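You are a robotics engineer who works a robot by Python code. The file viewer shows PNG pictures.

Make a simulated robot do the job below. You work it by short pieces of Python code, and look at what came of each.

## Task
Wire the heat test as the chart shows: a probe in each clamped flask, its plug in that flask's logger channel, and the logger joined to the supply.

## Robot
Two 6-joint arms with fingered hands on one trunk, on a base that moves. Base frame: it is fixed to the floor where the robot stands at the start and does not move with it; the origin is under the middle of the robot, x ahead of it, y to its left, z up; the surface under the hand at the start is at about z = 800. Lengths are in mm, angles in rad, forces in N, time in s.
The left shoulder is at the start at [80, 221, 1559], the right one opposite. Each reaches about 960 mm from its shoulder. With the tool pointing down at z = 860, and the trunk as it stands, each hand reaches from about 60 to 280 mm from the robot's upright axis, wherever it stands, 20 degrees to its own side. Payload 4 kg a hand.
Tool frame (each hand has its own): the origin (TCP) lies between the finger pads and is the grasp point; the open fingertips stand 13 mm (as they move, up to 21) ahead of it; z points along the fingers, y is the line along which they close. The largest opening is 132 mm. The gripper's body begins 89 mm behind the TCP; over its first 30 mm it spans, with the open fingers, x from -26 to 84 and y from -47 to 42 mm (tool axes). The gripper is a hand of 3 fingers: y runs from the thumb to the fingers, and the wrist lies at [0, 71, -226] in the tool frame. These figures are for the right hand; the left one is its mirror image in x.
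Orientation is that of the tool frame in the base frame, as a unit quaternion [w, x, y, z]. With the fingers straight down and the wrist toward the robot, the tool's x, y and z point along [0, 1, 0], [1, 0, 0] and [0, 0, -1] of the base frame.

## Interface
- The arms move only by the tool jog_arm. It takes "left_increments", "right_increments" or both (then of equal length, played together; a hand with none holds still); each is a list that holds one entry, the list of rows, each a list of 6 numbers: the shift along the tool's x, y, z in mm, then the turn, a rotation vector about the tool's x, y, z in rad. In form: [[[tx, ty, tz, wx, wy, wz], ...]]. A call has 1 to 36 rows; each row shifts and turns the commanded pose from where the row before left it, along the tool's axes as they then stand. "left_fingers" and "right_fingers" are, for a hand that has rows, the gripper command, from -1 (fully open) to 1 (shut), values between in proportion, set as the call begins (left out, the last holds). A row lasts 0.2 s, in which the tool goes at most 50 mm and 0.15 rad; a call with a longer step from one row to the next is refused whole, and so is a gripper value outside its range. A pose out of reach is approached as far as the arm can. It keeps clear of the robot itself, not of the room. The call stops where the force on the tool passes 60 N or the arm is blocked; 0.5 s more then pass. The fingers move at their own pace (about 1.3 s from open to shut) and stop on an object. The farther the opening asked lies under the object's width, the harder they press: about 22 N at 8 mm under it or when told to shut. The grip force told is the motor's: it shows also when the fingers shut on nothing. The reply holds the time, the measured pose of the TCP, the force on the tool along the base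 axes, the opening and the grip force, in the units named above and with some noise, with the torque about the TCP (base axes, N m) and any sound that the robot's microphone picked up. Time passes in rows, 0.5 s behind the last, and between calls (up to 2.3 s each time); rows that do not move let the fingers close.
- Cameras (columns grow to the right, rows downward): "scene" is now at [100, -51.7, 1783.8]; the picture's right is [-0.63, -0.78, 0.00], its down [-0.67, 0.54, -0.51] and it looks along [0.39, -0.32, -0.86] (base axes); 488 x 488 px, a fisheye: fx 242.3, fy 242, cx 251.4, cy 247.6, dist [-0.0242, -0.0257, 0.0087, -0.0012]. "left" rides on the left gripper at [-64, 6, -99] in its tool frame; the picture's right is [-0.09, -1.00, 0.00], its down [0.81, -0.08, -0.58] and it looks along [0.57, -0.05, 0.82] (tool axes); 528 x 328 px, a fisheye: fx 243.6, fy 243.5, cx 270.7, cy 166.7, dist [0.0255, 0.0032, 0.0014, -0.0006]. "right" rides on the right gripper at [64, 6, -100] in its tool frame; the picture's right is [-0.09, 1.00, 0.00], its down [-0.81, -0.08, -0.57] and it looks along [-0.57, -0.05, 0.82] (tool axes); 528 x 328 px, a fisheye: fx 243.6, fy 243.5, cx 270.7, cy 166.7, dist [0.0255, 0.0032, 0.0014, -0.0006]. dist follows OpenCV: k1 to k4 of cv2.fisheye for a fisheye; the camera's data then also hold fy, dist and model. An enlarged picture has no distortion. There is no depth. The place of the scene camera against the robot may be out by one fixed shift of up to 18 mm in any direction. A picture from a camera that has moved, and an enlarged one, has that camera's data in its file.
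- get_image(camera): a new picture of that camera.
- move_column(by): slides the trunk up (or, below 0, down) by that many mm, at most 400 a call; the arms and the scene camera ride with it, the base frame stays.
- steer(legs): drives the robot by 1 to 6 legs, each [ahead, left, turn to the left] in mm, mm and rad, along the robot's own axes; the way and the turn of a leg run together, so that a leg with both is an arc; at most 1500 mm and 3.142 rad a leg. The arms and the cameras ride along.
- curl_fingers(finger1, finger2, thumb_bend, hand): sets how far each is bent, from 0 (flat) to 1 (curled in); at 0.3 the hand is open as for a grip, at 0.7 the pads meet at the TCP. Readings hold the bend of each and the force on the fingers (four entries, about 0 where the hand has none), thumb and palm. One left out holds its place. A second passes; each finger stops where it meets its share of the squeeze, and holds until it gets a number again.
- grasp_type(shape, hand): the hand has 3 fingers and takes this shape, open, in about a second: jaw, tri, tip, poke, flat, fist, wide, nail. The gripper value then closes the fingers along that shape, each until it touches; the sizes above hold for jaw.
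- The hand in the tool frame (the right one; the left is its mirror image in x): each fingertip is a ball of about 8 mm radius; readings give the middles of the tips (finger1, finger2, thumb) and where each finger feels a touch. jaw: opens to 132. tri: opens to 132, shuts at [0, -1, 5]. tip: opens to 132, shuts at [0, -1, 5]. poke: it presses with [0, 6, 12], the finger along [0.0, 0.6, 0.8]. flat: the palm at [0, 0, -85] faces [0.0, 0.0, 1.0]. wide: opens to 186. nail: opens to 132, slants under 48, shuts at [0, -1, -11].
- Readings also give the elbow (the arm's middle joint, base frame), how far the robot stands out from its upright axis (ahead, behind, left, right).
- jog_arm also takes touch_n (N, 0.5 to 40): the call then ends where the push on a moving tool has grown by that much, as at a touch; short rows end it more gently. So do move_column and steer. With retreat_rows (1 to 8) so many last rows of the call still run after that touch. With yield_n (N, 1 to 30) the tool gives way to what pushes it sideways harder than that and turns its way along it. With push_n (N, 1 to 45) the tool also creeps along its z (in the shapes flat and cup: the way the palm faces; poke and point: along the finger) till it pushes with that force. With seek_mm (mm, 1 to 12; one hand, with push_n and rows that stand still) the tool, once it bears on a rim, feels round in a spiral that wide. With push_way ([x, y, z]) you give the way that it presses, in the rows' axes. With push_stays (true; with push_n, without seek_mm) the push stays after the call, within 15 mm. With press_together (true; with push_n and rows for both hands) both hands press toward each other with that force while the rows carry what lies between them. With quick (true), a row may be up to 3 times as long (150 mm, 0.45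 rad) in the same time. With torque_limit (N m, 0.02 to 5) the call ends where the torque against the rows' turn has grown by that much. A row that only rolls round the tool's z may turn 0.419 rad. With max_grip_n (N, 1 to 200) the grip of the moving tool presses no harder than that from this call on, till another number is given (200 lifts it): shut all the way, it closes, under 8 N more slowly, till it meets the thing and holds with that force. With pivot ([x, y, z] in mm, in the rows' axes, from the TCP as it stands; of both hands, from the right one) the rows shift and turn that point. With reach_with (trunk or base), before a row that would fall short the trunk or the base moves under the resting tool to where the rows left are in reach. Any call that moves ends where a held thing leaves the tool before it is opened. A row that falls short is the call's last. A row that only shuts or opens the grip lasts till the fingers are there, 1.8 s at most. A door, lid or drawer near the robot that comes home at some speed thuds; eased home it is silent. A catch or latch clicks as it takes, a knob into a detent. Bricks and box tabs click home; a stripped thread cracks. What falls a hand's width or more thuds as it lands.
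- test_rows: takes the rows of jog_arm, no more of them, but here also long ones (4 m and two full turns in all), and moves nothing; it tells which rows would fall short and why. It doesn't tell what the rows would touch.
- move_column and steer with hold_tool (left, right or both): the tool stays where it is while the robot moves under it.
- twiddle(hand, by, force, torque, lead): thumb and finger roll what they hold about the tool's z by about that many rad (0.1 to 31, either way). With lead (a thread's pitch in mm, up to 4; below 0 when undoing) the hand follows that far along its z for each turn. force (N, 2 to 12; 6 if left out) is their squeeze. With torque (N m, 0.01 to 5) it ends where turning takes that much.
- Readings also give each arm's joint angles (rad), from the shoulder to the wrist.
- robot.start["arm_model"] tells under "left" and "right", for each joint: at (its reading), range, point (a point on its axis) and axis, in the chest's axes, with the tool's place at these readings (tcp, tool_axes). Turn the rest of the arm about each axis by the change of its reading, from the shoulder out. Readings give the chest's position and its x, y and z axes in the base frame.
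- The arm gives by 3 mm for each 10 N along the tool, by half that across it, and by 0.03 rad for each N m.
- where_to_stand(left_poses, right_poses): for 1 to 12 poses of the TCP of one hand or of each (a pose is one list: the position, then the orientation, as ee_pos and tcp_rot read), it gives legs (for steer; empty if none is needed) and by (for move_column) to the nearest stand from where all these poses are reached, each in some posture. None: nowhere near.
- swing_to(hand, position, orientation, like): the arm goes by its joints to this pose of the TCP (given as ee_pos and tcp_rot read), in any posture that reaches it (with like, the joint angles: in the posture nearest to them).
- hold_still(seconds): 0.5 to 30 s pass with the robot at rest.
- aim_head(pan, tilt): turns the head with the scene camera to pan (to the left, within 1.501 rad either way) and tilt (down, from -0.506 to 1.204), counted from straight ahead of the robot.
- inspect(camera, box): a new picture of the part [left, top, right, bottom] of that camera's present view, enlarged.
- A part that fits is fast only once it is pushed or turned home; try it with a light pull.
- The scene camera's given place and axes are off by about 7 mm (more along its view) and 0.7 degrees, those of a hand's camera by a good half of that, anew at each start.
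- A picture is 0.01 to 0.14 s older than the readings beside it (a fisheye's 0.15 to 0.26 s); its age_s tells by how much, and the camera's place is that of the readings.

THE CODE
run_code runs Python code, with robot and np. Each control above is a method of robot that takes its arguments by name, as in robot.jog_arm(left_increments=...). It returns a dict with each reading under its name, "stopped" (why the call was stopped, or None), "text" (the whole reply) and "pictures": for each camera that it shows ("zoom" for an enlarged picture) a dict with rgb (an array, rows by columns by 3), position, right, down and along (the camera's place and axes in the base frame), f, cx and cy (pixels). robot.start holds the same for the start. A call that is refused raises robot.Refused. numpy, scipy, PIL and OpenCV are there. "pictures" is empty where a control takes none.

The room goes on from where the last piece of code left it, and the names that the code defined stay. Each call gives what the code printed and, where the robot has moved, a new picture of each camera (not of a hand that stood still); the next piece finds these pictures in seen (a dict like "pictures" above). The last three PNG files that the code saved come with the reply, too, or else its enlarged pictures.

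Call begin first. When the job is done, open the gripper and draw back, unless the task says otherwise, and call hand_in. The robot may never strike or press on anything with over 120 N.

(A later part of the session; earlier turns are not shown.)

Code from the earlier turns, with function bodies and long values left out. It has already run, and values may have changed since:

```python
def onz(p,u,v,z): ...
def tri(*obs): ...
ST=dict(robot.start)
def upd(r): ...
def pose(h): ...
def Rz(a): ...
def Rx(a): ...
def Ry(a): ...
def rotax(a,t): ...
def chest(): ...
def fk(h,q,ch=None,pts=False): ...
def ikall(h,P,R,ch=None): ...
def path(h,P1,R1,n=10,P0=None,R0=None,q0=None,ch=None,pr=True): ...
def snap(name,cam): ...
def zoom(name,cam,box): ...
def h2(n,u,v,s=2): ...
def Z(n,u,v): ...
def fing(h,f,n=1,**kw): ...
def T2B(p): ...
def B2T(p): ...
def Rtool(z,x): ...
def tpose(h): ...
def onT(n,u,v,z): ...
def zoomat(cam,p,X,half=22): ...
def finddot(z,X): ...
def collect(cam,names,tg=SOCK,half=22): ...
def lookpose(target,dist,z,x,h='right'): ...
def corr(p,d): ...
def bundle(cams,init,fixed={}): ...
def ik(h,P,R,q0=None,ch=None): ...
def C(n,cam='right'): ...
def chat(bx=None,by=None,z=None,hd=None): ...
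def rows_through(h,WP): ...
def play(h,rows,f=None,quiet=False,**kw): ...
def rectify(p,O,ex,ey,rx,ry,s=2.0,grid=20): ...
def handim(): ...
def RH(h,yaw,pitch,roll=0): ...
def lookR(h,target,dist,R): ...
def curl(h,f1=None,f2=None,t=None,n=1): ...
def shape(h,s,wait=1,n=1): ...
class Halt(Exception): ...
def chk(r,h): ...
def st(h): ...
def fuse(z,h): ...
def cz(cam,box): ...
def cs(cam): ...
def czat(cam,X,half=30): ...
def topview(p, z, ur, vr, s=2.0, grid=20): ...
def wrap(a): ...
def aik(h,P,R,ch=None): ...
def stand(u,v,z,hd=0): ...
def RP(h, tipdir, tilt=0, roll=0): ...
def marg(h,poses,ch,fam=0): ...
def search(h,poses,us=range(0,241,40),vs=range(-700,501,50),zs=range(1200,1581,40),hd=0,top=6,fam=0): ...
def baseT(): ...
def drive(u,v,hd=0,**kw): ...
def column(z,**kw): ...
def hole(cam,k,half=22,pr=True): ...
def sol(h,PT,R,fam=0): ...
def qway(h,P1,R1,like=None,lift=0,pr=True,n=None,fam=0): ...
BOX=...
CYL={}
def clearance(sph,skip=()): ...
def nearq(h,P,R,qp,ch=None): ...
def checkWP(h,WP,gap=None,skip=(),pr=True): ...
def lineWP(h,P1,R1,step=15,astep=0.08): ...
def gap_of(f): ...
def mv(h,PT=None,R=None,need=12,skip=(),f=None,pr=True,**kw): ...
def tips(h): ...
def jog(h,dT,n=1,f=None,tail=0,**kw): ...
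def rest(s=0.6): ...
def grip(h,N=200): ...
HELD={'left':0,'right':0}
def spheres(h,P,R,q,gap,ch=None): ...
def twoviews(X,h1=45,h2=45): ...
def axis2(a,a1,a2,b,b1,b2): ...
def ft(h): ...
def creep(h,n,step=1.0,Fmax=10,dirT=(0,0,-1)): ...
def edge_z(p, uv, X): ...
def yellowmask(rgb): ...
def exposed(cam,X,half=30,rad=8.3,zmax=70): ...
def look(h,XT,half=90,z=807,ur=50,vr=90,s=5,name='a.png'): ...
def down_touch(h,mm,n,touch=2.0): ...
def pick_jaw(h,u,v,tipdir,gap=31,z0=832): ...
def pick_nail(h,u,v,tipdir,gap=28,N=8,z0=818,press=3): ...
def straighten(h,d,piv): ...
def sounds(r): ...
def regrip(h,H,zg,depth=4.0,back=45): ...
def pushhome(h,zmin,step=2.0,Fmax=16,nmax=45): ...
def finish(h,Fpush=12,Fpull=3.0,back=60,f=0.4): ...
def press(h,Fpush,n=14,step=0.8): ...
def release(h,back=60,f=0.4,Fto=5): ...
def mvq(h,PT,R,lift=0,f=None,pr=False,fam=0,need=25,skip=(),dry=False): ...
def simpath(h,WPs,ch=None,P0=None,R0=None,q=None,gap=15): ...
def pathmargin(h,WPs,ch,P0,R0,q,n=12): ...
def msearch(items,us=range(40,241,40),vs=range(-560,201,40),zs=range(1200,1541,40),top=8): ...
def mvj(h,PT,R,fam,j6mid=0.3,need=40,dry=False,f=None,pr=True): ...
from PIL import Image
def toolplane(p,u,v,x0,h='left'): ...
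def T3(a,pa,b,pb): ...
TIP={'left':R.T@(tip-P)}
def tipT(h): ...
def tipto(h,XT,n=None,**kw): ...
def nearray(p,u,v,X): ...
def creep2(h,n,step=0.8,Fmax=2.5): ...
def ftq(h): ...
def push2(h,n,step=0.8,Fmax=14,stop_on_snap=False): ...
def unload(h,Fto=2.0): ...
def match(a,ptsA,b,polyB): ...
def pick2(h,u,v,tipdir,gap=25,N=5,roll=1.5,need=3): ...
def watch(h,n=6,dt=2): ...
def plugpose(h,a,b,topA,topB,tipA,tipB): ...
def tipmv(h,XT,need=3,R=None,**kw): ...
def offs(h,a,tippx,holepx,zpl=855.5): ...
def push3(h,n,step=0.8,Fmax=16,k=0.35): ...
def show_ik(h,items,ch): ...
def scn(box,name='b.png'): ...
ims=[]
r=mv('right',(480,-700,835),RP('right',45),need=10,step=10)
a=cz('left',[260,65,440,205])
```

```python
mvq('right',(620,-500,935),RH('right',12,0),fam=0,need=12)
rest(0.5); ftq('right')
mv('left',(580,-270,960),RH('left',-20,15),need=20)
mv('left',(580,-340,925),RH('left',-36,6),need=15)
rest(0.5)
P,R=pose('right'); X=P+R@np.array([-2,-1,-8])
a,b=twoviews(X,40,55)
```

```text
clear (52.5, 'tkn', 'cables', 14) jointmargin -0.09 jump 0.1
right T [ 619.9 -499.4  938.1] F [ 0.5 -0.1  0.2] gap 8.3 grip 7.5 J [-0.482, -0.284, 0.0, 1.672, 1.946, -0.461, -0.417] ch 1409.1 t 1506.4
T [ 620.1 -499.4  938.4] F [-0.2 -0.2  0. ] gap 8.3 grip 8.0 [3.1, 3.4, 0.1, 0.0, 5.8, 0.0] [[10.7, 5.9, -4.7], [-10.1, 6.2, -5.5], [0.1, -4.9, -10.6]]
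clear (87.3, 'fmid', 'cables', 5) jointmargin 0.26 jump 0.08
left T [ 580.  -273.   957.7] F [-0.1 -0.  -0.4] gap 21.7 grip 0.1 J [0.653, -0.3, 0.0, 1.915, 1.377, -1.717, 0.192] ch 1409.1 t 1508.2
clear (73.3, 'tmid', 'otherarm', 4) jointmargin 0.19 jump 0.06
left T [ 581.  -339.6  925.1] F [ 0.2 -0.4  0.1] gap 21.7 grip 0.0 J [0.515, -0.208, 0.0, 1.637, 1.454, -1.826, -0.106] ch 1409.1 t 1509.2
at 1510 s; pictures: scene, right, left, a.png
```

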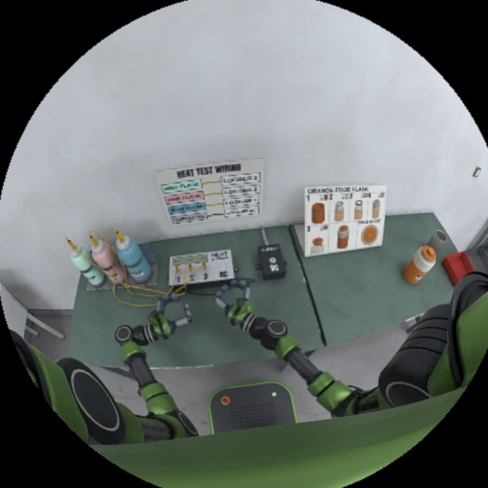

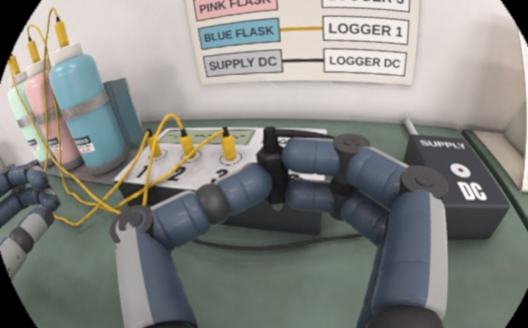

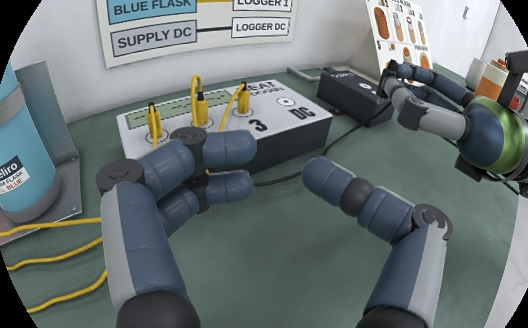

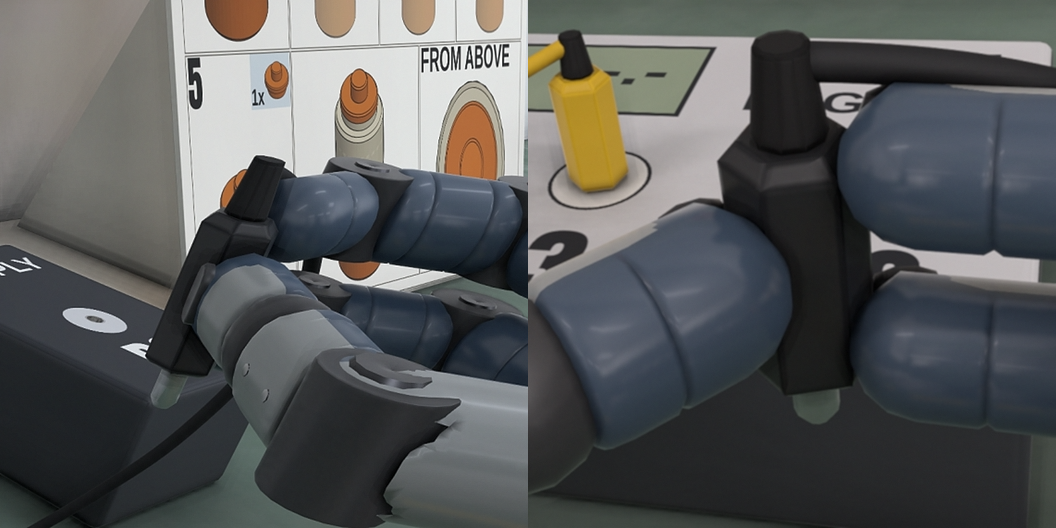

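```python
d=plugpose('right',a,b,(268,158),(252,44),(162,406),(291,416))
straighten('right',d,TIP['right'])
P,R=pose('right'); print(B2T(R[:,2]).round(3))
HELD['right']=27
_c=BOX.pop('cables')
tipmv('right',(670,-495,885),step=15)
tipmv('right',(742,-486,863),need=1,step=10)
ftq('right')
a,b=twoviews(T2B(np.array([742.5,-486,860])),35,35)
```

```text
res [0.68, 0.68] [0.63, 0.63] tool top [22.2  0.2 -3.6] tip [-26.9  -0.2  -4.5] len 49.2 d [-0.019 -0.002 -1.   ] d2 [-0.021 -0.003 -1.   ]
[0.978 0.207 0.017]
clear (34.1, 'held', 'logger', 3) jointmargin 0.4 jump 0.06
right T [ 673.3 -495.7  913.2] F [-0.3 -0.1 -0.3] gap 8.3 grip 8.0 J [-0.417, -0.129, 0.0, 1.447, 2.03, -0.555, -0.532] ch 1409.1 t 1511.9
tip [ 669.5 -496.3  886. ]
clear (7.9, 'held', 'logger', 5) jointmargin 0.47 jump 0.06
right T [ 746.3 -484.9  889.1] F [0.2 0.6 0.3] gap 8.3 grip 7.6 J [-0.367, 0.094, 0.0, 1.126, 2.107, -0.644, -0.644] ch 1407.8 t 1515.1
tip [ 742.1 -485.4  862. ]
T [ 746.1 -484.7  889. ] F [-0.1  0.1  0. ] gap 8.3 grip 7.7 [3.0, 3.6, 0.0, 0.0, 6.0, 0.0] [[10.9, 6.6, -5.0], [-10.0, 6.2, -4.7], [0.1, -5.3, -9.9]]
at 1516 s; pictures: scene, right, a.png
```

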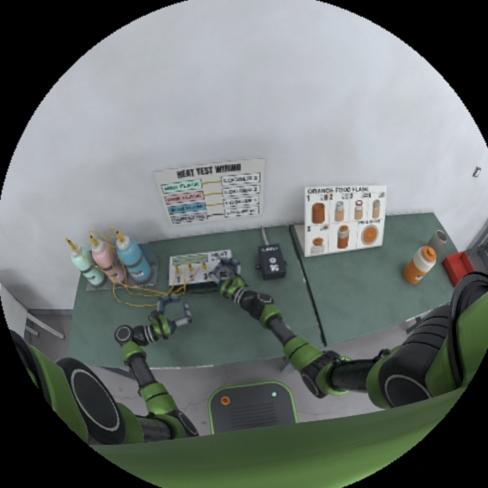

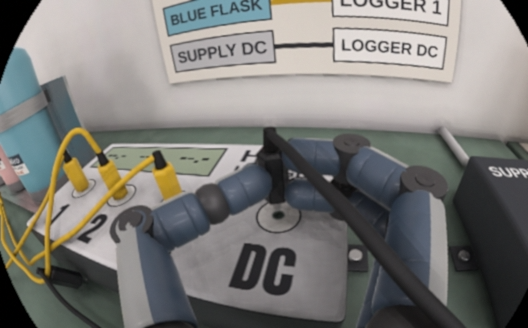

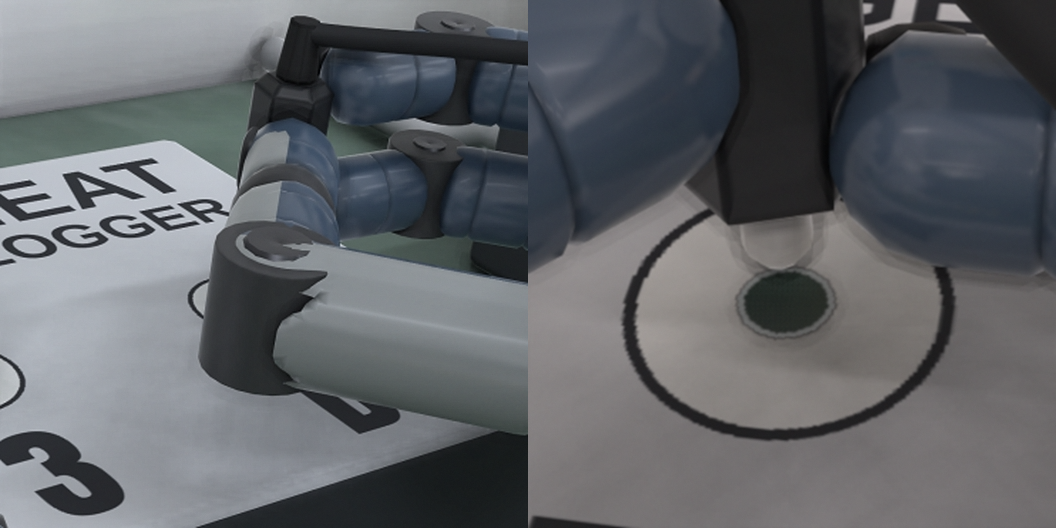

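```python
off=offs('right',b,(250,259),(258,302),855.0)
jog('right',(off[0]*0.7,off[1],-5.2),3,tail=3)
print(tipT('right')); ftq('right')
b=czat('right',T2B(np.array([742.5,-486,858])),30); Image.fromarray(b['rgb']).save('a.png')
```

```text
pred [255. 246.] tip [ 741.3 -485.1  861.3] hole [ 742.8 -484.9  855. ] off [ 1.53  0.17 -6.31]
[ 743.034 -484.911  856.691]
T [ 747.  -484.2  883.7] F [ 0.4 -0.  -0.3] gap 8.3 grip 7.8 [3.0, 3.6, 0.0, 0.1, 5.9, 0.0] [[10.8, 6.1, -5.1], [-10.7, 6.2, -5.0], [0.7, -4.8, -10.0]]
at 1517 s; pictures: scene, right, a.png
```

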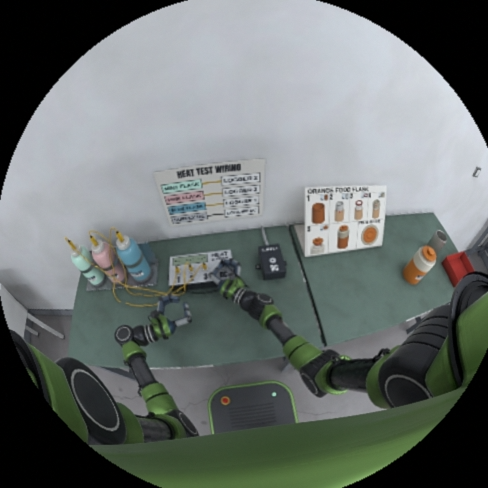

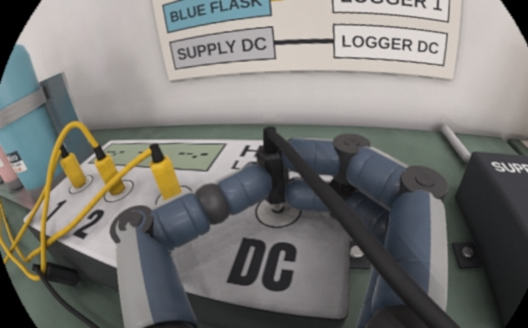

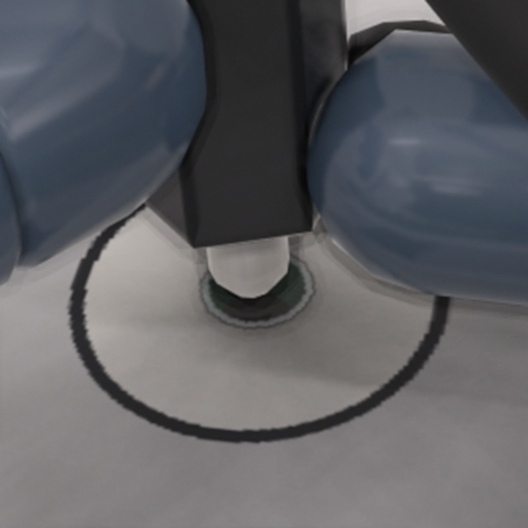

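```python
jog('right',(0.4,-0.3,0),1,tail=1)
creep2('right',11,0.9,5.0); ftq('right')
b=czat('right',T2B(np.array([742.5,-486,862])),36); Image.fromarray(b['rgb']).save('a.png')
```

```text
[ 743.2 -486.2  855.7] [ 0.1 -0.3  0.1] 8.3 []
[ 743.  -485.2  854. ] [ 0.1 -0.8  0.4] 8.3 []
[ 743.3 -484.7  853.3] [ 0.  -1.6  1.8] 8.2 []
[ 743.1 -484.   852.8] [-0.5 -1.1  2.8] 8.2 []
[ 742.8 -484.3  852.8] [-0.1 -0.4  2.8] 8.2 []
[ 743.  -485.4  851.5] [ 0.  -0.9  3.7] 7.9 []
[ 742.6 -485.3  851.3] [-0.4 -1.6  4.2] 7.2 []
[ 743.1 -484.1  851.9] [-1.  -1.5  4.6] 7.2 []
[ 743.2 -484.2  851.5] [-1.  -0.8  5.7] 7.3 []
T [ 747.1 -483.5  878.5] F [-1.  -0.8  5.7] gap 7.3 grip 8.2 [2.9, 4.4, 0.0, 0.0, 5.7, 0.1] [[12.3, 5.9, -4.1], [-13.1, 6.2, -4.8], [-0.4, -5.6, -9.7]]
at 1526 s; pictures: scene, right, a.png
```

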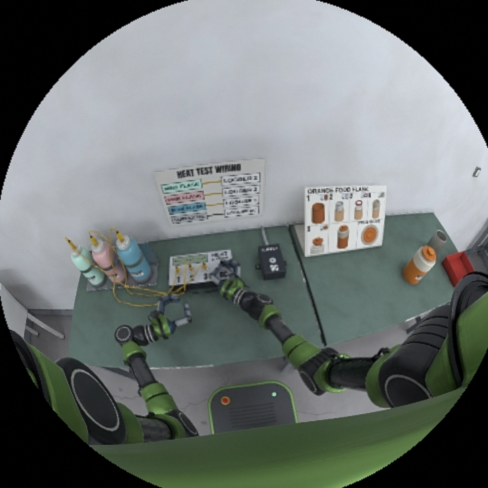

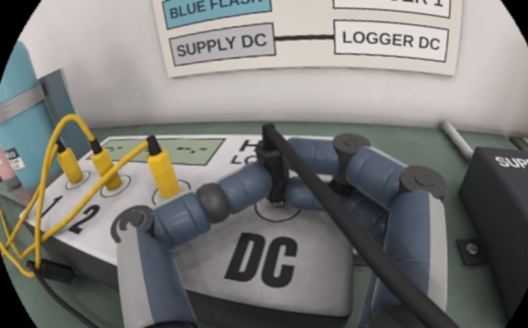

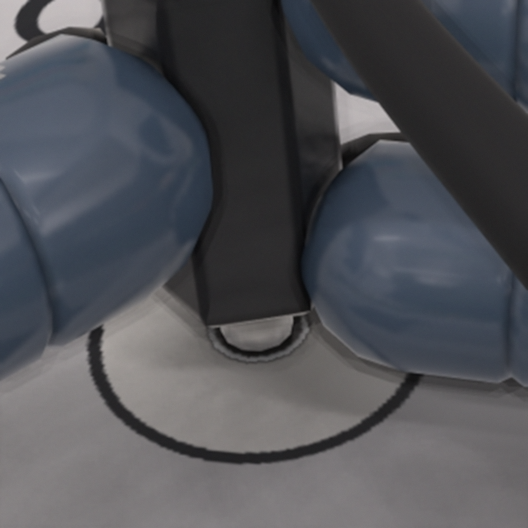

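```python
jog('right',(-0.4,-0.5,0),1,tail=1)
grip('right',18); ftq('right')
for i in range(8):
    push3('right',1,0.7,13)
    P,R=pose('right')
    if P[2]<876.3 or ST['right_mean force'][2]>12: break
ftq('right')
a,b=twoviews(T2B(np.array([742.5,-486,868])),35,45)
```

```text
gap 6.8 grip 17.6 [[11.9, 12.9, -10.3], [-12.3, 12.0, -9.8], [-0.6, -10.4, -13.8]] [7.7, 8.8, 0.0, 0.1, 15.2, 0.0] F [-0.72, -0.52, 4.8]
T [ 747.8 -484.2  876.5] F [-0.6 -0.6  4.8] gap 6.8 grip 17.6 [7.7, 8.8, 0.0, 0.1, 15.2, 0.0] [[12.5, 6.1, -4.1], [-12.1, 6.6, -5.5], [2.6, -6.6, -9.0]]
876.5 [-0.4 -0.3  5. ] 6.8 [] | 
876.5 [-0.5  0.9  5.7] 6.7 [] | 
876.1 [0.8 0.9 7. ] 6.6 [] | 
T [ 747.3 -484.6  876.1] F [0.8 0.9 7. ] gap 6.6 grip 17.7 [7.6, 8.5, 0.0, 0.0, 16.1, 0.0] [[12.1, 6.4, -4.3], [-11.9, 6.2, -5.2], [-0.1, -6.1, -8.1]]
at 1530 s; pictures: scene, a.png
```

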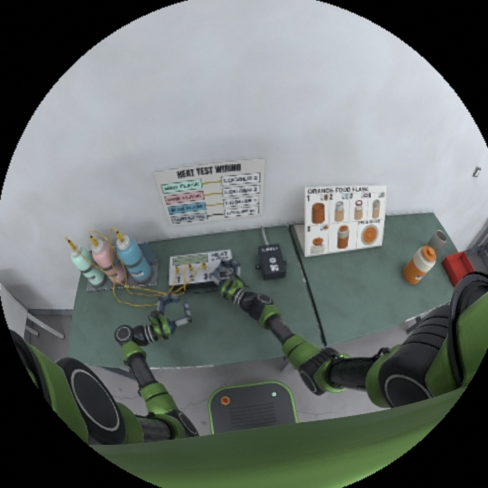

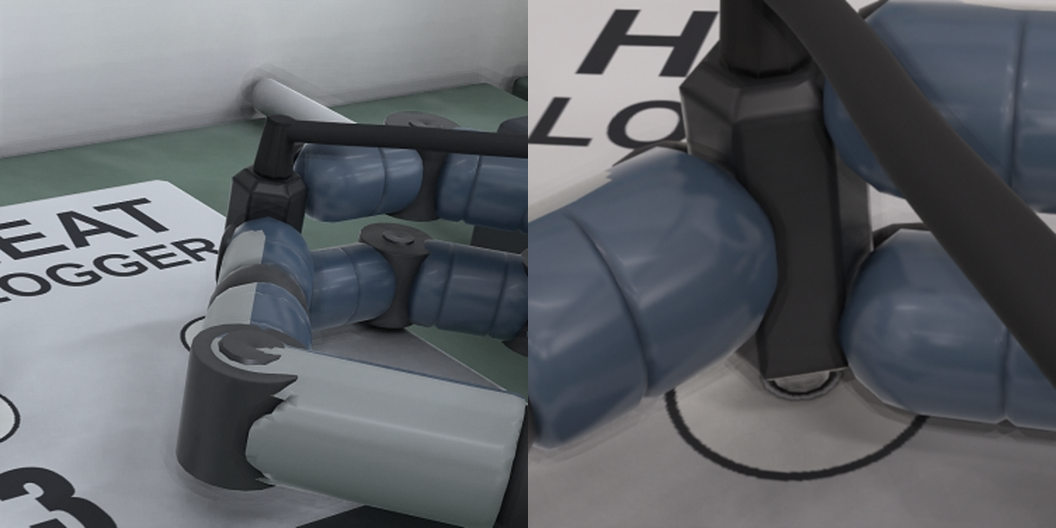

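```python
for i in range(10):
    push3('right',1,0.7,15)
    P,R=pose('right'); t=ST['right_touch'][1]
    if ST['right_mean force'][2]>14.5 or (t and t[0]<-16) or 'heard' in ST.get('text',''): break
ftq('right')
a,b=twoviews(T2B(np.array([742.5,-486,868])),35,45)
```

```text
876.4 [-1.  -0.4  8. ] 6.6 [] | 
875.5 [-0.  -0.8  9.5] 6.6 [] | 
875.3 [-0.1 -1.8 10.3] 6.6 [] | 
874.1 [-0.1 -0.5 11.9] 6.5 [] | 
874.1 [-0.1 -0.8 11.3] 6.5 [] | 
873.5 [-1.4  0.2 11.9] 6.5 [] | 
873.5 [-0.7  0.4 11.9] 6.5 [] | 
873.2 [-0.5 -0.2 13.8] 6.5 [] | 
873.2 [-0.5 -0.7 14.2] 6.5 [] | 
873.5 [-2.2 -0.2 16.4] 6.5 [] | 
T [ 748.5 -484.   873.5] F [-2.2 -0.2 16.4] gap 6.5 grip 18.2 [8.2, 17.5, 0.0, 0.1, 16.8, 0.1] [[11.9, 6.0, -3.8], [-12.4, 7.8, -5.7], [0.2, -5.7, -8.1]]
at 1539 s; pictures: scene, right, a.png
```

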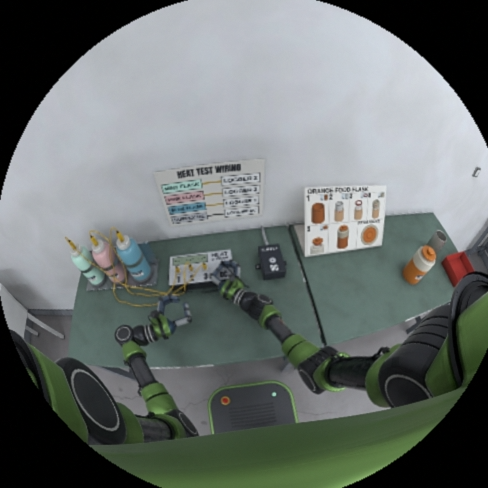

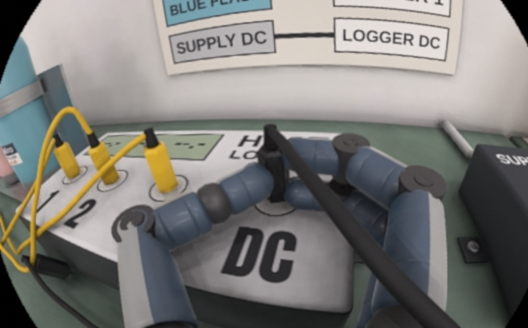

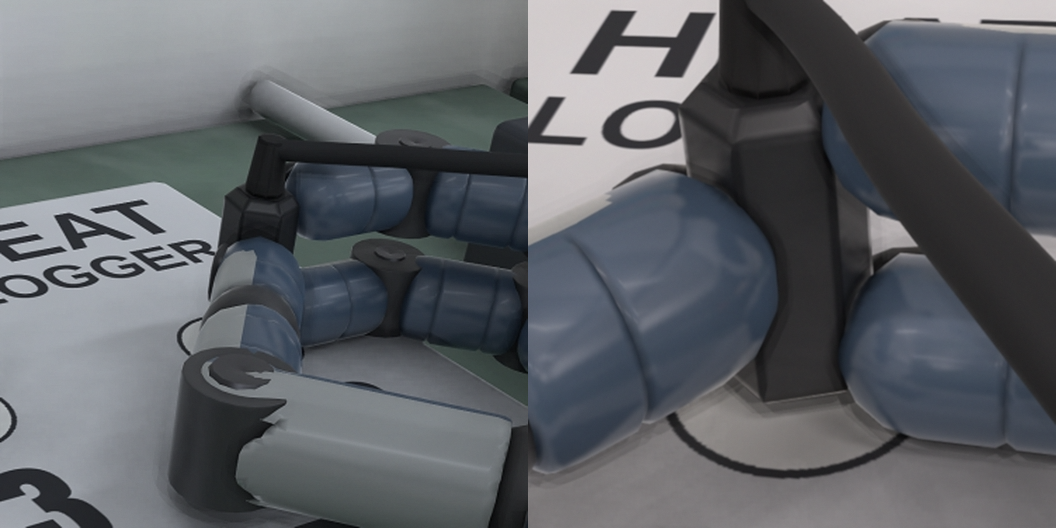

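```python
unload('right',3.5)
r=fing('right',1-21/66,4); print(sounds(r)); ftq('right')
P,R=pose('right'); zT=B2T(R[:,2])
jog('right',(zT[0]*4.3,zT[1]*4.3,881.5-P[2]),3,tail=2); ftq('right')
upd(robot.jog_arm(right_increments=[[[0,0,0,0,-0.03,0]]*2+[[0.]*6]*2],pivot=[0,0,-9]))
P,R=pose('right'); print(B2T(R[:,2]).round(3)); ftq('right')
a,b=twoviews(T2B(np.array([742.5,-486,874])),35,60)
```

```text
T [ 748.3 -484.4  873.8] F [1.5 0.4 2.8] gap 6.0 grip 18.6 [8.3, 14.2, 0.0, 0.0, 16.7, 0.0] [[10.9, 5.2, -4.3], [-14.4, 6.0, -4.9], [0.0, -5.8, -9.4]]
[]
T [ 744.8 -485.6  872.6] F [0.4 0.7 3. ] gap 21.4 grip 0.0 [0.0, 3.4, 0.1, 0.0, 0.0, 0.0] [None, [-18.4, 22.7, -11.0], None]
T [ 751.7 -484.7  881.7] F [-0.1  0.2  0.2] gap 20.7 grip 0.1 [0.1, 0.1, 0.1, 0.0, 0.0, 0.0] [None, [-18.4, 22.7, -11.0], None]
[ 0.977  0.207 -0.044]
T [ 751.2 -484.8  881.3] F [ 0.2  0.1 -0.2] gap 20.7 grip 0.1 [0.0, 0.0, 0.0, 0.0, 0.0, 0.0] [None, [-18.4, 22.7, -11.0], None]
at 1548 s; pictures: scene, right, a.png
```

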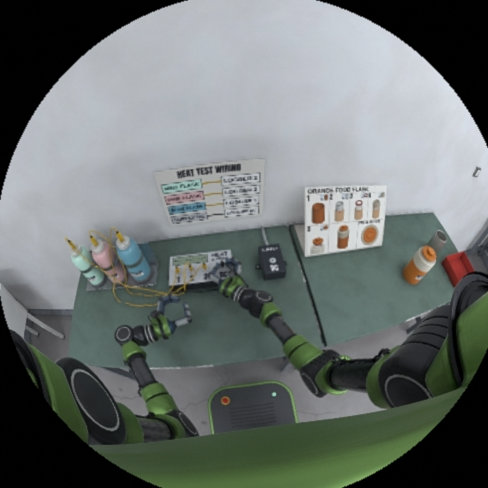

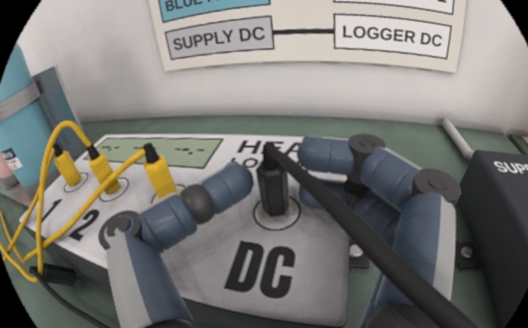

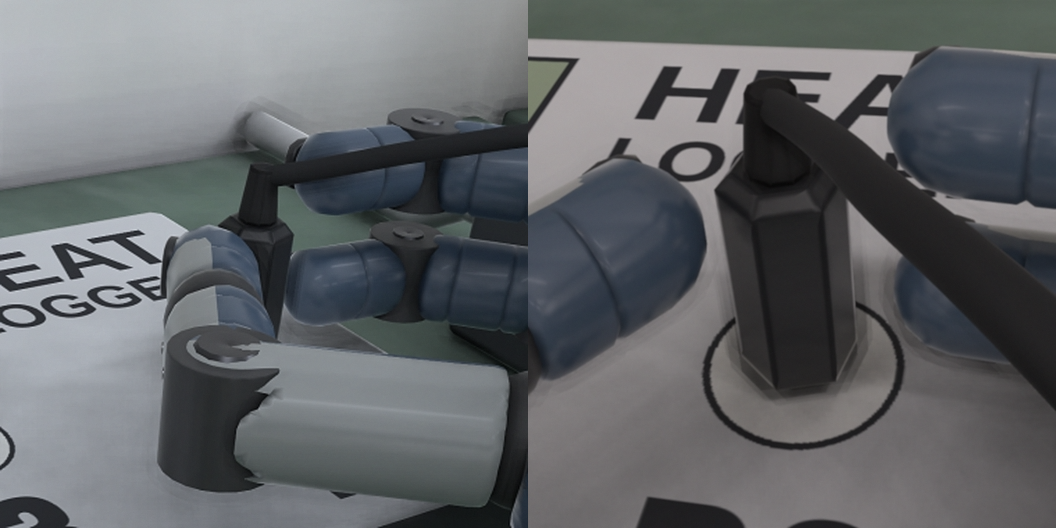

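```python
top,res=tri((a,261,168),(b,243,90)); print(B2T(top).round(1),res)
P,R=pose('right'); print('tool',(R.T@(top-P)).round(1))
yT=B2T(R[:,1]); tl=R.T@(top-P)
zT=B2T(R[:,2])
jog('right',(-yT[0]*1.2+zT[0]*(tl[2]+9.5),-yT[1]*1.2+zT[1]*(tl[2]+9.5),0),1,tail=2)
r=upd(robot.jog_arm(right_increments=[[[0.]*6]*8],right_fingers=1.0,max_grip_n=10)); rest(0.5); ftq('right')
push3('right',18,0.8,18); ftq('right')
a,b=twoviews(T2B(np.array([742.5,-486,872])),35,60)
```

```text
[ 746.2 -484.6  895.5] [0.08, 0.08]
tool [14.  -1.2 -5.5]
T [ 754.  -483.3  880.3] F [ 0.3 -1.1  0.9] gap 9.1 grip 10.3 [3.0, 5.6, 0.0, 0.0, 7.6, 0.1] [[6.5, 7.0, -10.3], [-11.5, 8.1, -9.4], [0.3, -7.5, -13.4]]
880.5 [-0.5 -0.2  2. ] 8.9 [] | 880.3 [-0.5 -0.8  5. ] 8.8 [] | 880.1 [-0.4 -0.7  6.2] 8.8 [] | 880.1 [-0.5 -0.7  6.7] 8.8 [] | 879.5 [-0.1 -0.5  7.8] 8.8 ['heard: snap'] | 
T [ 755.  -483.3  879.5] F [-0.1 -0.5  7.8] gap 8.8 grip 9.8 [5.1, 4.9, 0.1, 0.0, 8.1, 0.0] [[7.5, 7.5, -11.0], [-11.1, 6.9, -10.4], [0.0, -6.1, -14.0]]
at 1556 s; pictures: scene, right, a.png
```

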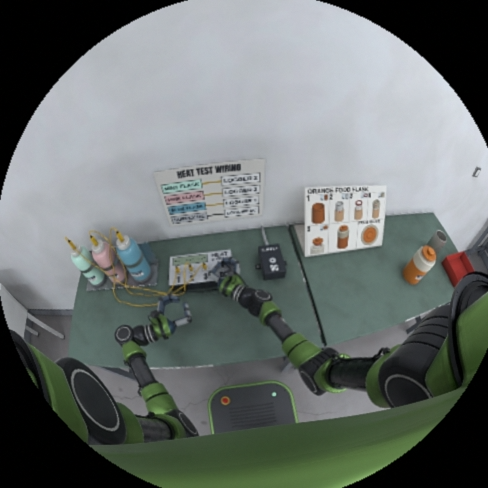

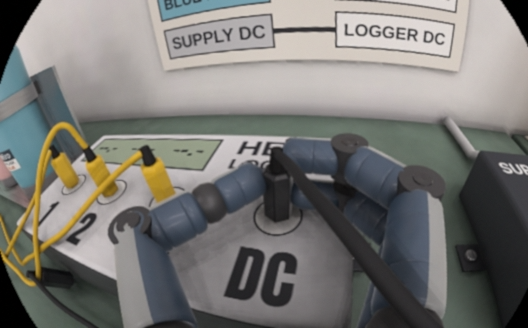

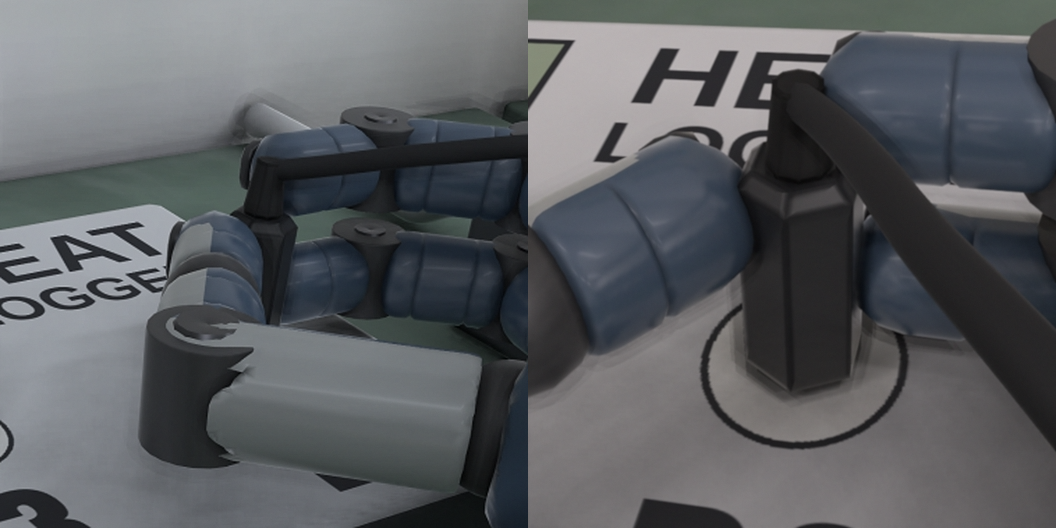

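```python
push3('right',1,0.8,14)
push2('right',7,0.8,14); ftq('right')
unload('right',3)
r=fing('right',1-26/66,4); print(sounds(r))
P,R=pose('right'); zT=B2T(R[:,2]); 
r=jog('right',(-zT[0]*50,-zT[1]*50,2),8,tail=2,touch_n=2); print(r['stopped'],sounds(r)); HELD['right']=0; st('right')
CYL['plugDC']=(742.5,-486,8,896)
a,b=twoviews(T2B(np.array([742.5,-486,872])),35,60)
```

```text
879.1 [-0.5 -0.1  8.4] 8.6 [] | 
878.7 [-0.1 -0.5  8.7] 9.0 9.7 [] | 878.6 [-0.3  0.3  8.9] 9.0 10.3 [] | 878.7 [-1.2  0.4 10.1] 9.0 9.7 [] | 878.4 [-0.8 -1.  12.3] 9.0 10.0 [] | 878.4 [-0.6 -0.6 12.4] 9.0 9.9 [] | 878.2 [-0.4 -0.8 13.6] 9.0 9.9 [] | 878.2 [-0.4 -0.5 14.1] 9.0 10.4 [] | 
T [ 754.3 -482.1  878.2] F [-0.4 -0.5 14.1] gap 9.0 grip 10.4 [8.3, 4.8, 0.0, 0.1, 8.2, 0.0] [[7.4, 7.9, -9.9], [-9.9, 6.4, -10.3], [-0.3, -5.8, -13.7]]
T [ 754.7 -483.8  878.2] F [0.3 1.  1.1] gap 8.9 grip 9.6 [3.9, 4.1, 0.1, 0.0, 7.9, 0.0] [[8.2, 7.7, -11.4], [-11.2, 7.1, -9.1], [0.6, -5.3, -12.8]]
[]
None []
right T [ 705.2 -494.8  881.3] F [0.7 0.3 0. ] gap 26.1 grip 0.0 J [-0.38, -0.031, 0.0, 1.293, 1.998, -0.588, -0.496] ch 1408.1 t 1574.9
at 1575 s; pictures: scene, right, a.png
```

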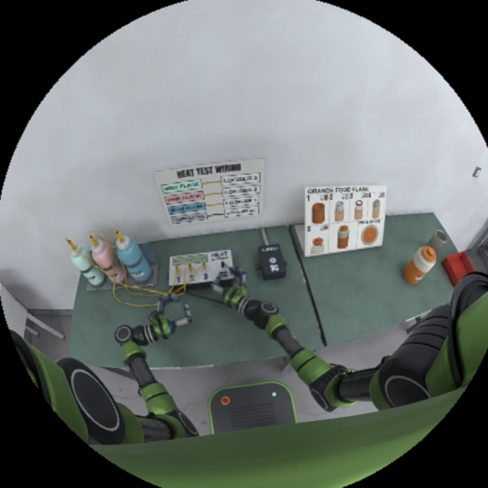

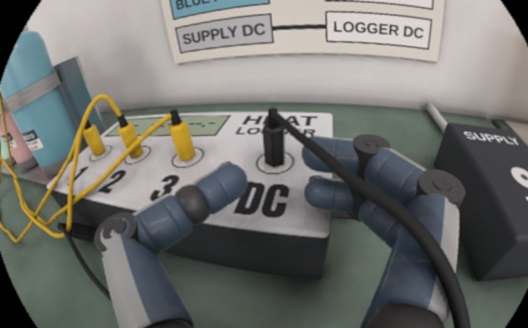

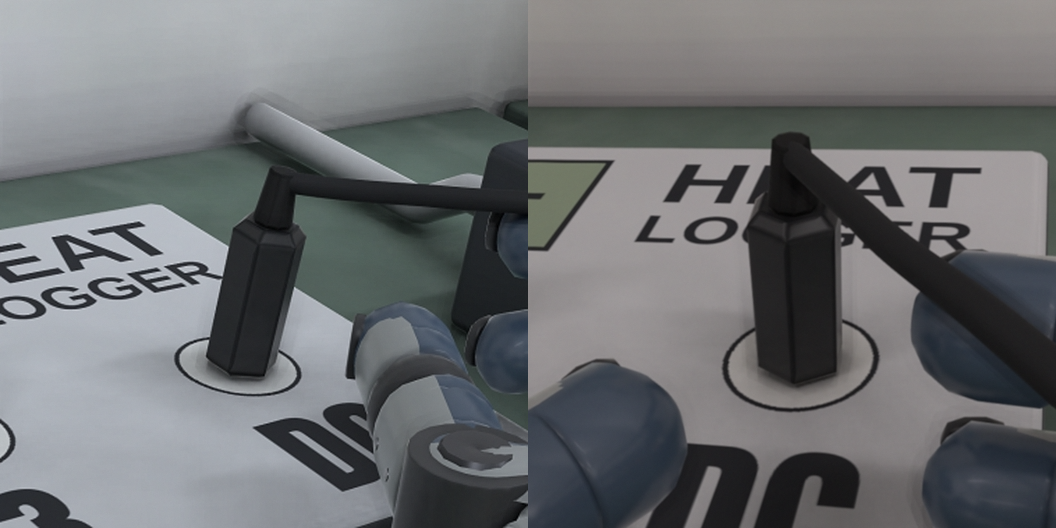

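```python
r=jog('right',(-50,5,0),8,tail=2,touch_n=1.8); print(r['stopped'],sounds(r)); ftq('right')
p=cs('right'); i1=p['rgb']
r=jog('right',(-45,10,-5),8,tail=3,touch_n=1.8); print(r['stopped'],sounds(r)); ftq('right'); st('right')
p=cs('right'); Image.fromarray(np.vstack([i1,p['rgb']])).save('a.png')
scn([150,240,290,350])
```

```text
None []
T [ 655.3 -489.8  881.1] F [0.9 0.6 0.4] gap 26.4 grip 0.1 [0.0, 0.1, 0.1, 0.0, 0.0, 0.0] [[8.2, 7.7, -11.4], [-11.2, 7.1, -9.1], [0.6, -5.3, -12.8]]
stopped in row 3 (right hand): the force on the tool changed by as much as was asked; the commanded pose now lies on the row's line, as far along as the tool got []
T [ 647.6 -488.2  881.4] F [0.9 0.6 0.4] gap 26.0 grip 0.0 [0.0, 0.1, 0.0, 0.0, 0.0, 0.0] [[8.2, 7.7, -11.4], [-11.2, 7.1, -9.1], [0.6, -5.3, -12.8]]
right T [ 647.6 -488.2  881.4] F [ 1.8  0.1 -0.1] gap 26.0 grip 0.0 J [-0.478, -0.161, 0.0, 1.421, 2.1, -0.508, -0.579] ch 1408.1 t 1578.9
at 1579 s; pictures: scene, right, a.png, b.png
```

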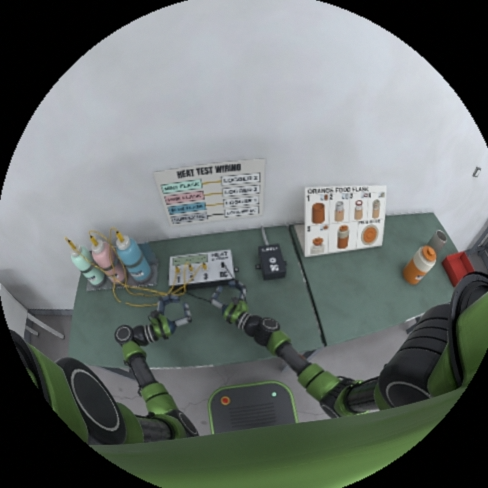

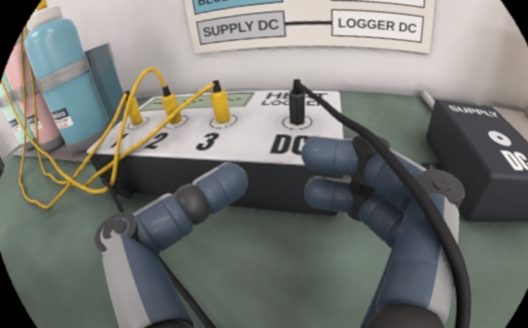

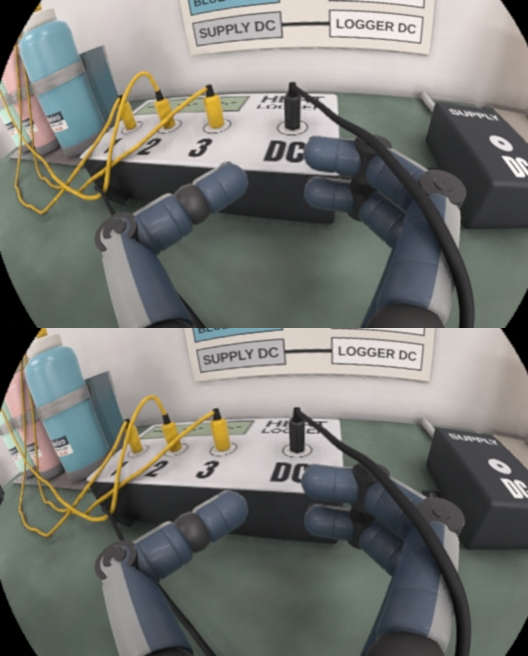

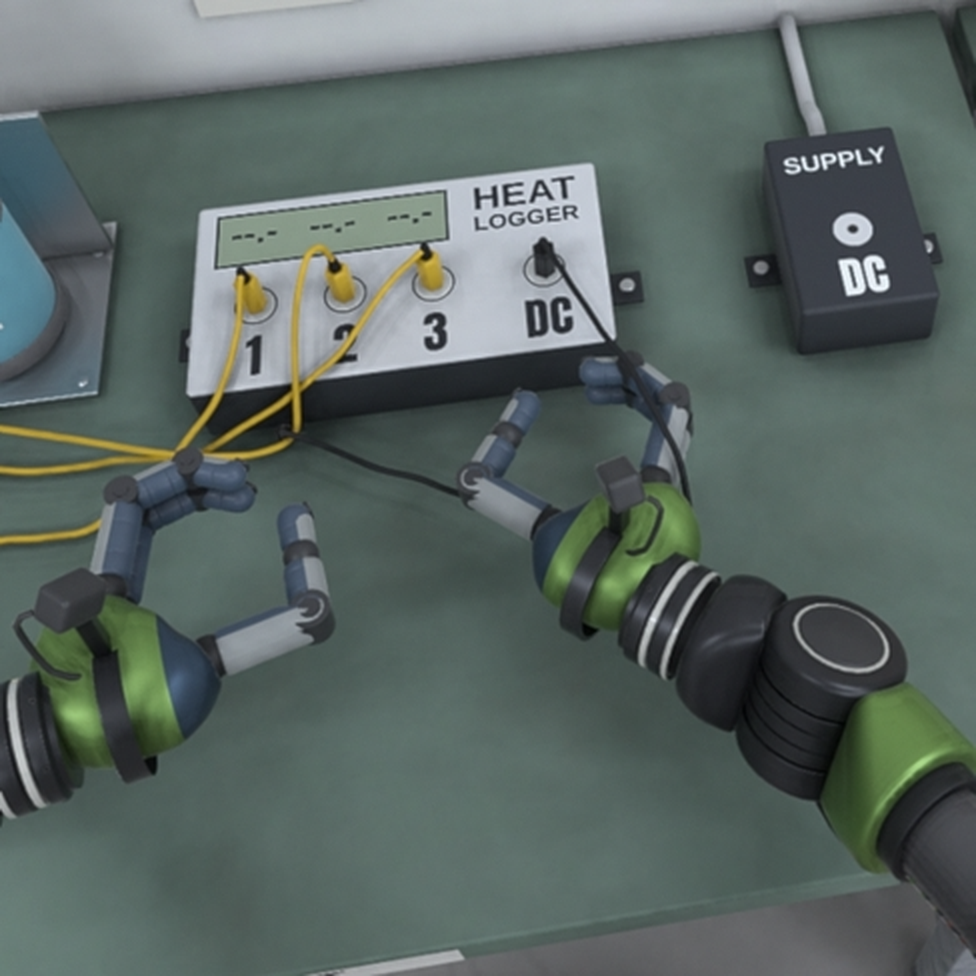

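```python
r=jog('right',(8,6,0),2,tail=2); ftq('right')
mv('left',(570,-230,970),RH('left',-15,20),need=15)
r=mv('right',(645,-455,884),RH('right',25,5),need=5,step=6,astep=0.04,touch_n=1.8); print(r['stopped'],sounds(r)); rest(0.5); ftq('right')
i1=cs('right')['rgb']
if not r['stopped']:
    r=mv('right',(622,-420,884),RH('right',52,5),need=5,step=6,astep=0.04,touch_n=1.8); print(r['stopped'],sounds(r)); rest(0.5); ftq('right')
p=cs('right'); Image.fromarray(np.vstack([i1,p['rgb']])).save('a.png')
scn([150,240,290,350])
```

```text
T [ 656.5 -480.5  881.4] F [0.3 0.1 0. ] gap 26.3 grip 0.0 [0.0, 0.0, 0.0, 0.0, 0.1, 0.0] [[8.2, 7.7, -11.4], [-11.2, 7.1, -9.1], [0.6, -5.3, -12.8]]
clear (86.4, 'tip', 'otherarm', 0) jointmargin 0.2 jump 0.06
left T [ 568.7 -227.3  970. ] F [-0.8 -0.8 -0.9] gap 21.7 grip 0.1 J [0.768, -0.288, 0.0, 1.995, 1.325, -1.787, 0.314] ch 1408.9 t 1581.3
clear (26.5, 'fmid', 'logger', 0) jointmargin 0.49 jump 0.15
right T [ 645.1 -456.7  881.6] F [-0.4  0.4  0. ] gap 26.3 grip 0.0 J [-0.403, -0.119, 0.0, 1.419, 1.765, -0.75, -0.269] ch 1408.9 t 1583.1
None []
T [ 645.  -456.4  883.5] F [-0.1 -0.4  0.1] gap 26.3 grip 0.1 [0.0, 0.0, 0.1, 0.0, 0.1, 0.1] [[8.2, 7.7, -11.4], [-11.2, 7.1, -9.1], [0.6, -5.3, -12.8]]
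clear (28.1, 'fmid', 'logger', 0) jointmargin 0.67 jump 0.11
right T [ 622.1 -420.4  884.6] F [ 0.6  0.2 -0.1] gap 26.3 grip 0.0 J [-0.269, 0.026, 0.0, 1.267, 1.569, -1.325, -0.213] ch 1408.9 t 1586.6
None []
T [ 622.1 -420.5  884.7] F [ 0.4  0.5 -0.4] gap 26.3 grip 0.1 [0.0, 0.0, 0.0, 0.0, 0.0, 0.0] [[8.2, 7.7, -11.4], [-11.2, 7.1, -9.1], [0.6, -5.3, -12.8]]
at 1587 s; pictures: scene, right, left, a.png, b.png
```

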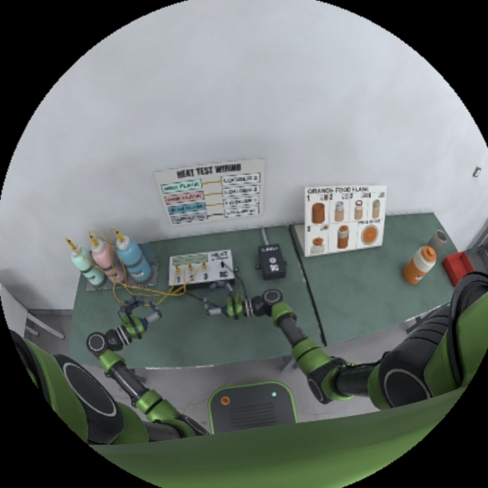

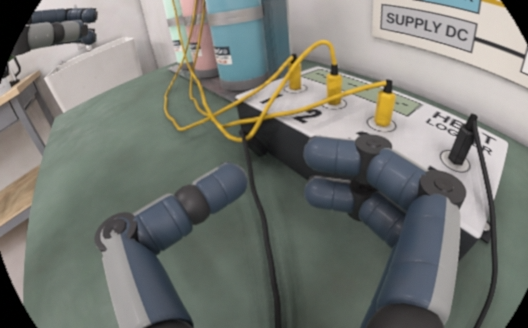

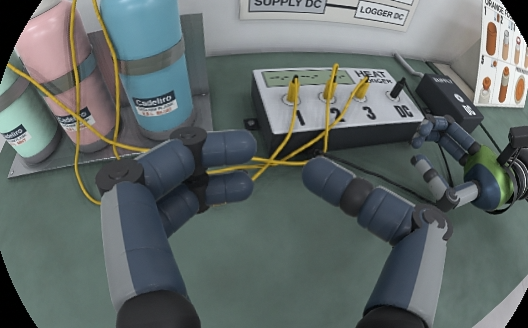

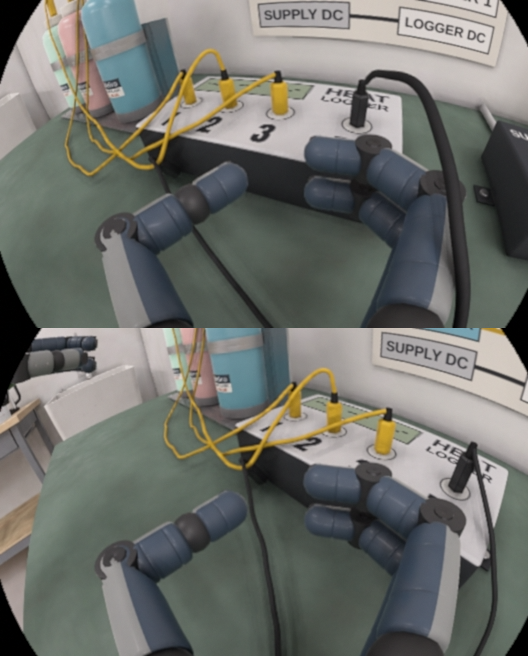

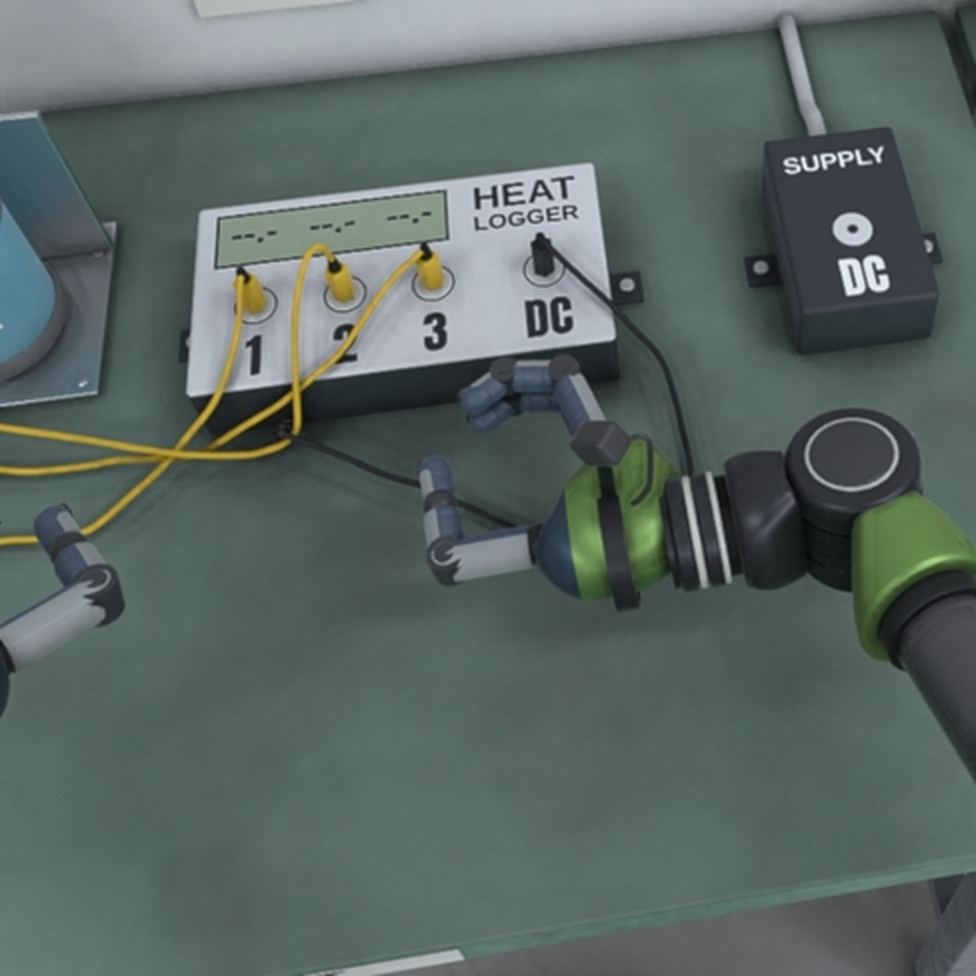

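```python
a=cz('left',[290,120,360,190]); b=cz('right',[215,100,295,180])
Image.fromarray(np.hstack([a['rgb'],b['rgb']])).save('a.png')
```

```text
at 1587 s; pictures: a.png
```

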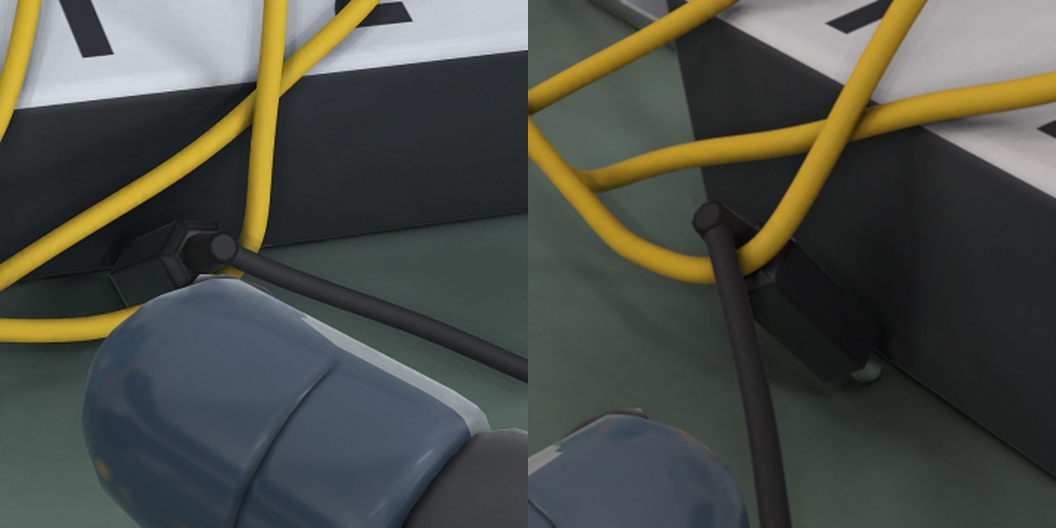

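```python
top,res=tri((a,223,246),(b,180,214)); print('neck',B2T(top).round(1),res,'pin',B2T(onz(b,344,374,803)).round(1))
print('lead'); L=match(a,[(260,266),(330,295),(400,323),(460,346),(520,370)],b,[(185,230),(205,290),(222,360),(235,440),(245,527)])
print('B strand'); Bs=match(a,[(255,230),(262,150),(270,70),(276,5)],b,[(225,255),(255,220),(290,160),(330,85),(378,0)])
print('A'); As=match(a,[(60,240),(150,185),(230,125),(330,35)],b,[(65,182),(150,157),(260,143),(350,120),(440,100),(527,85)])
```

```text
neck [ 657.6 -319.7  843.2] [0.28, 0.28] pin [ 679.2 -324.2  803. ]
lead
(260, 266) [ 655. -326.  840.] [0.0, 0.0] [193. 254.]
(330, 295) [ 649. -339.  836.] [0.0, 0.0] [214. 327.]
(400, 323) [ 643. -351.  834.] [0.04, 0.04] [228. 400.]
(460, 346) [ 638. -360.  832.] [0.02, 0.02] [237. 460.]
(520, 370) [ 632. -370.  831.] [0.14, 0.14] [245. 524.]
B strand
(255, 230) [ 662. -328.  841.] [0.02, 0.02] [241. 236.]
(262, 150) [ 672. -330.  851.] [0.08, 0.08] [293. 155.]
(270, 70) [ 681. -332.  861.] [0.0, 0.0] [338.  71.]
(276, 5) [ 688. -333.  869.] [0.08, 0.08] [376.   3.]
A
(60, 240) [ 667. -294.  838.] [0.07, 0.07] [150. 157.]
(150, 185) [ 672. -311.  844.] [0.06, 0.06] [227. 147.]
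(230, 125) [ 678. -326.  851.] [0.01, 0.01] [311. 130.]
(330, 35) [ 689. -347.  859.] [0.04, 0.04] [454.  98.]
at 1587 s; pictures: none, as the robot has not moved
```

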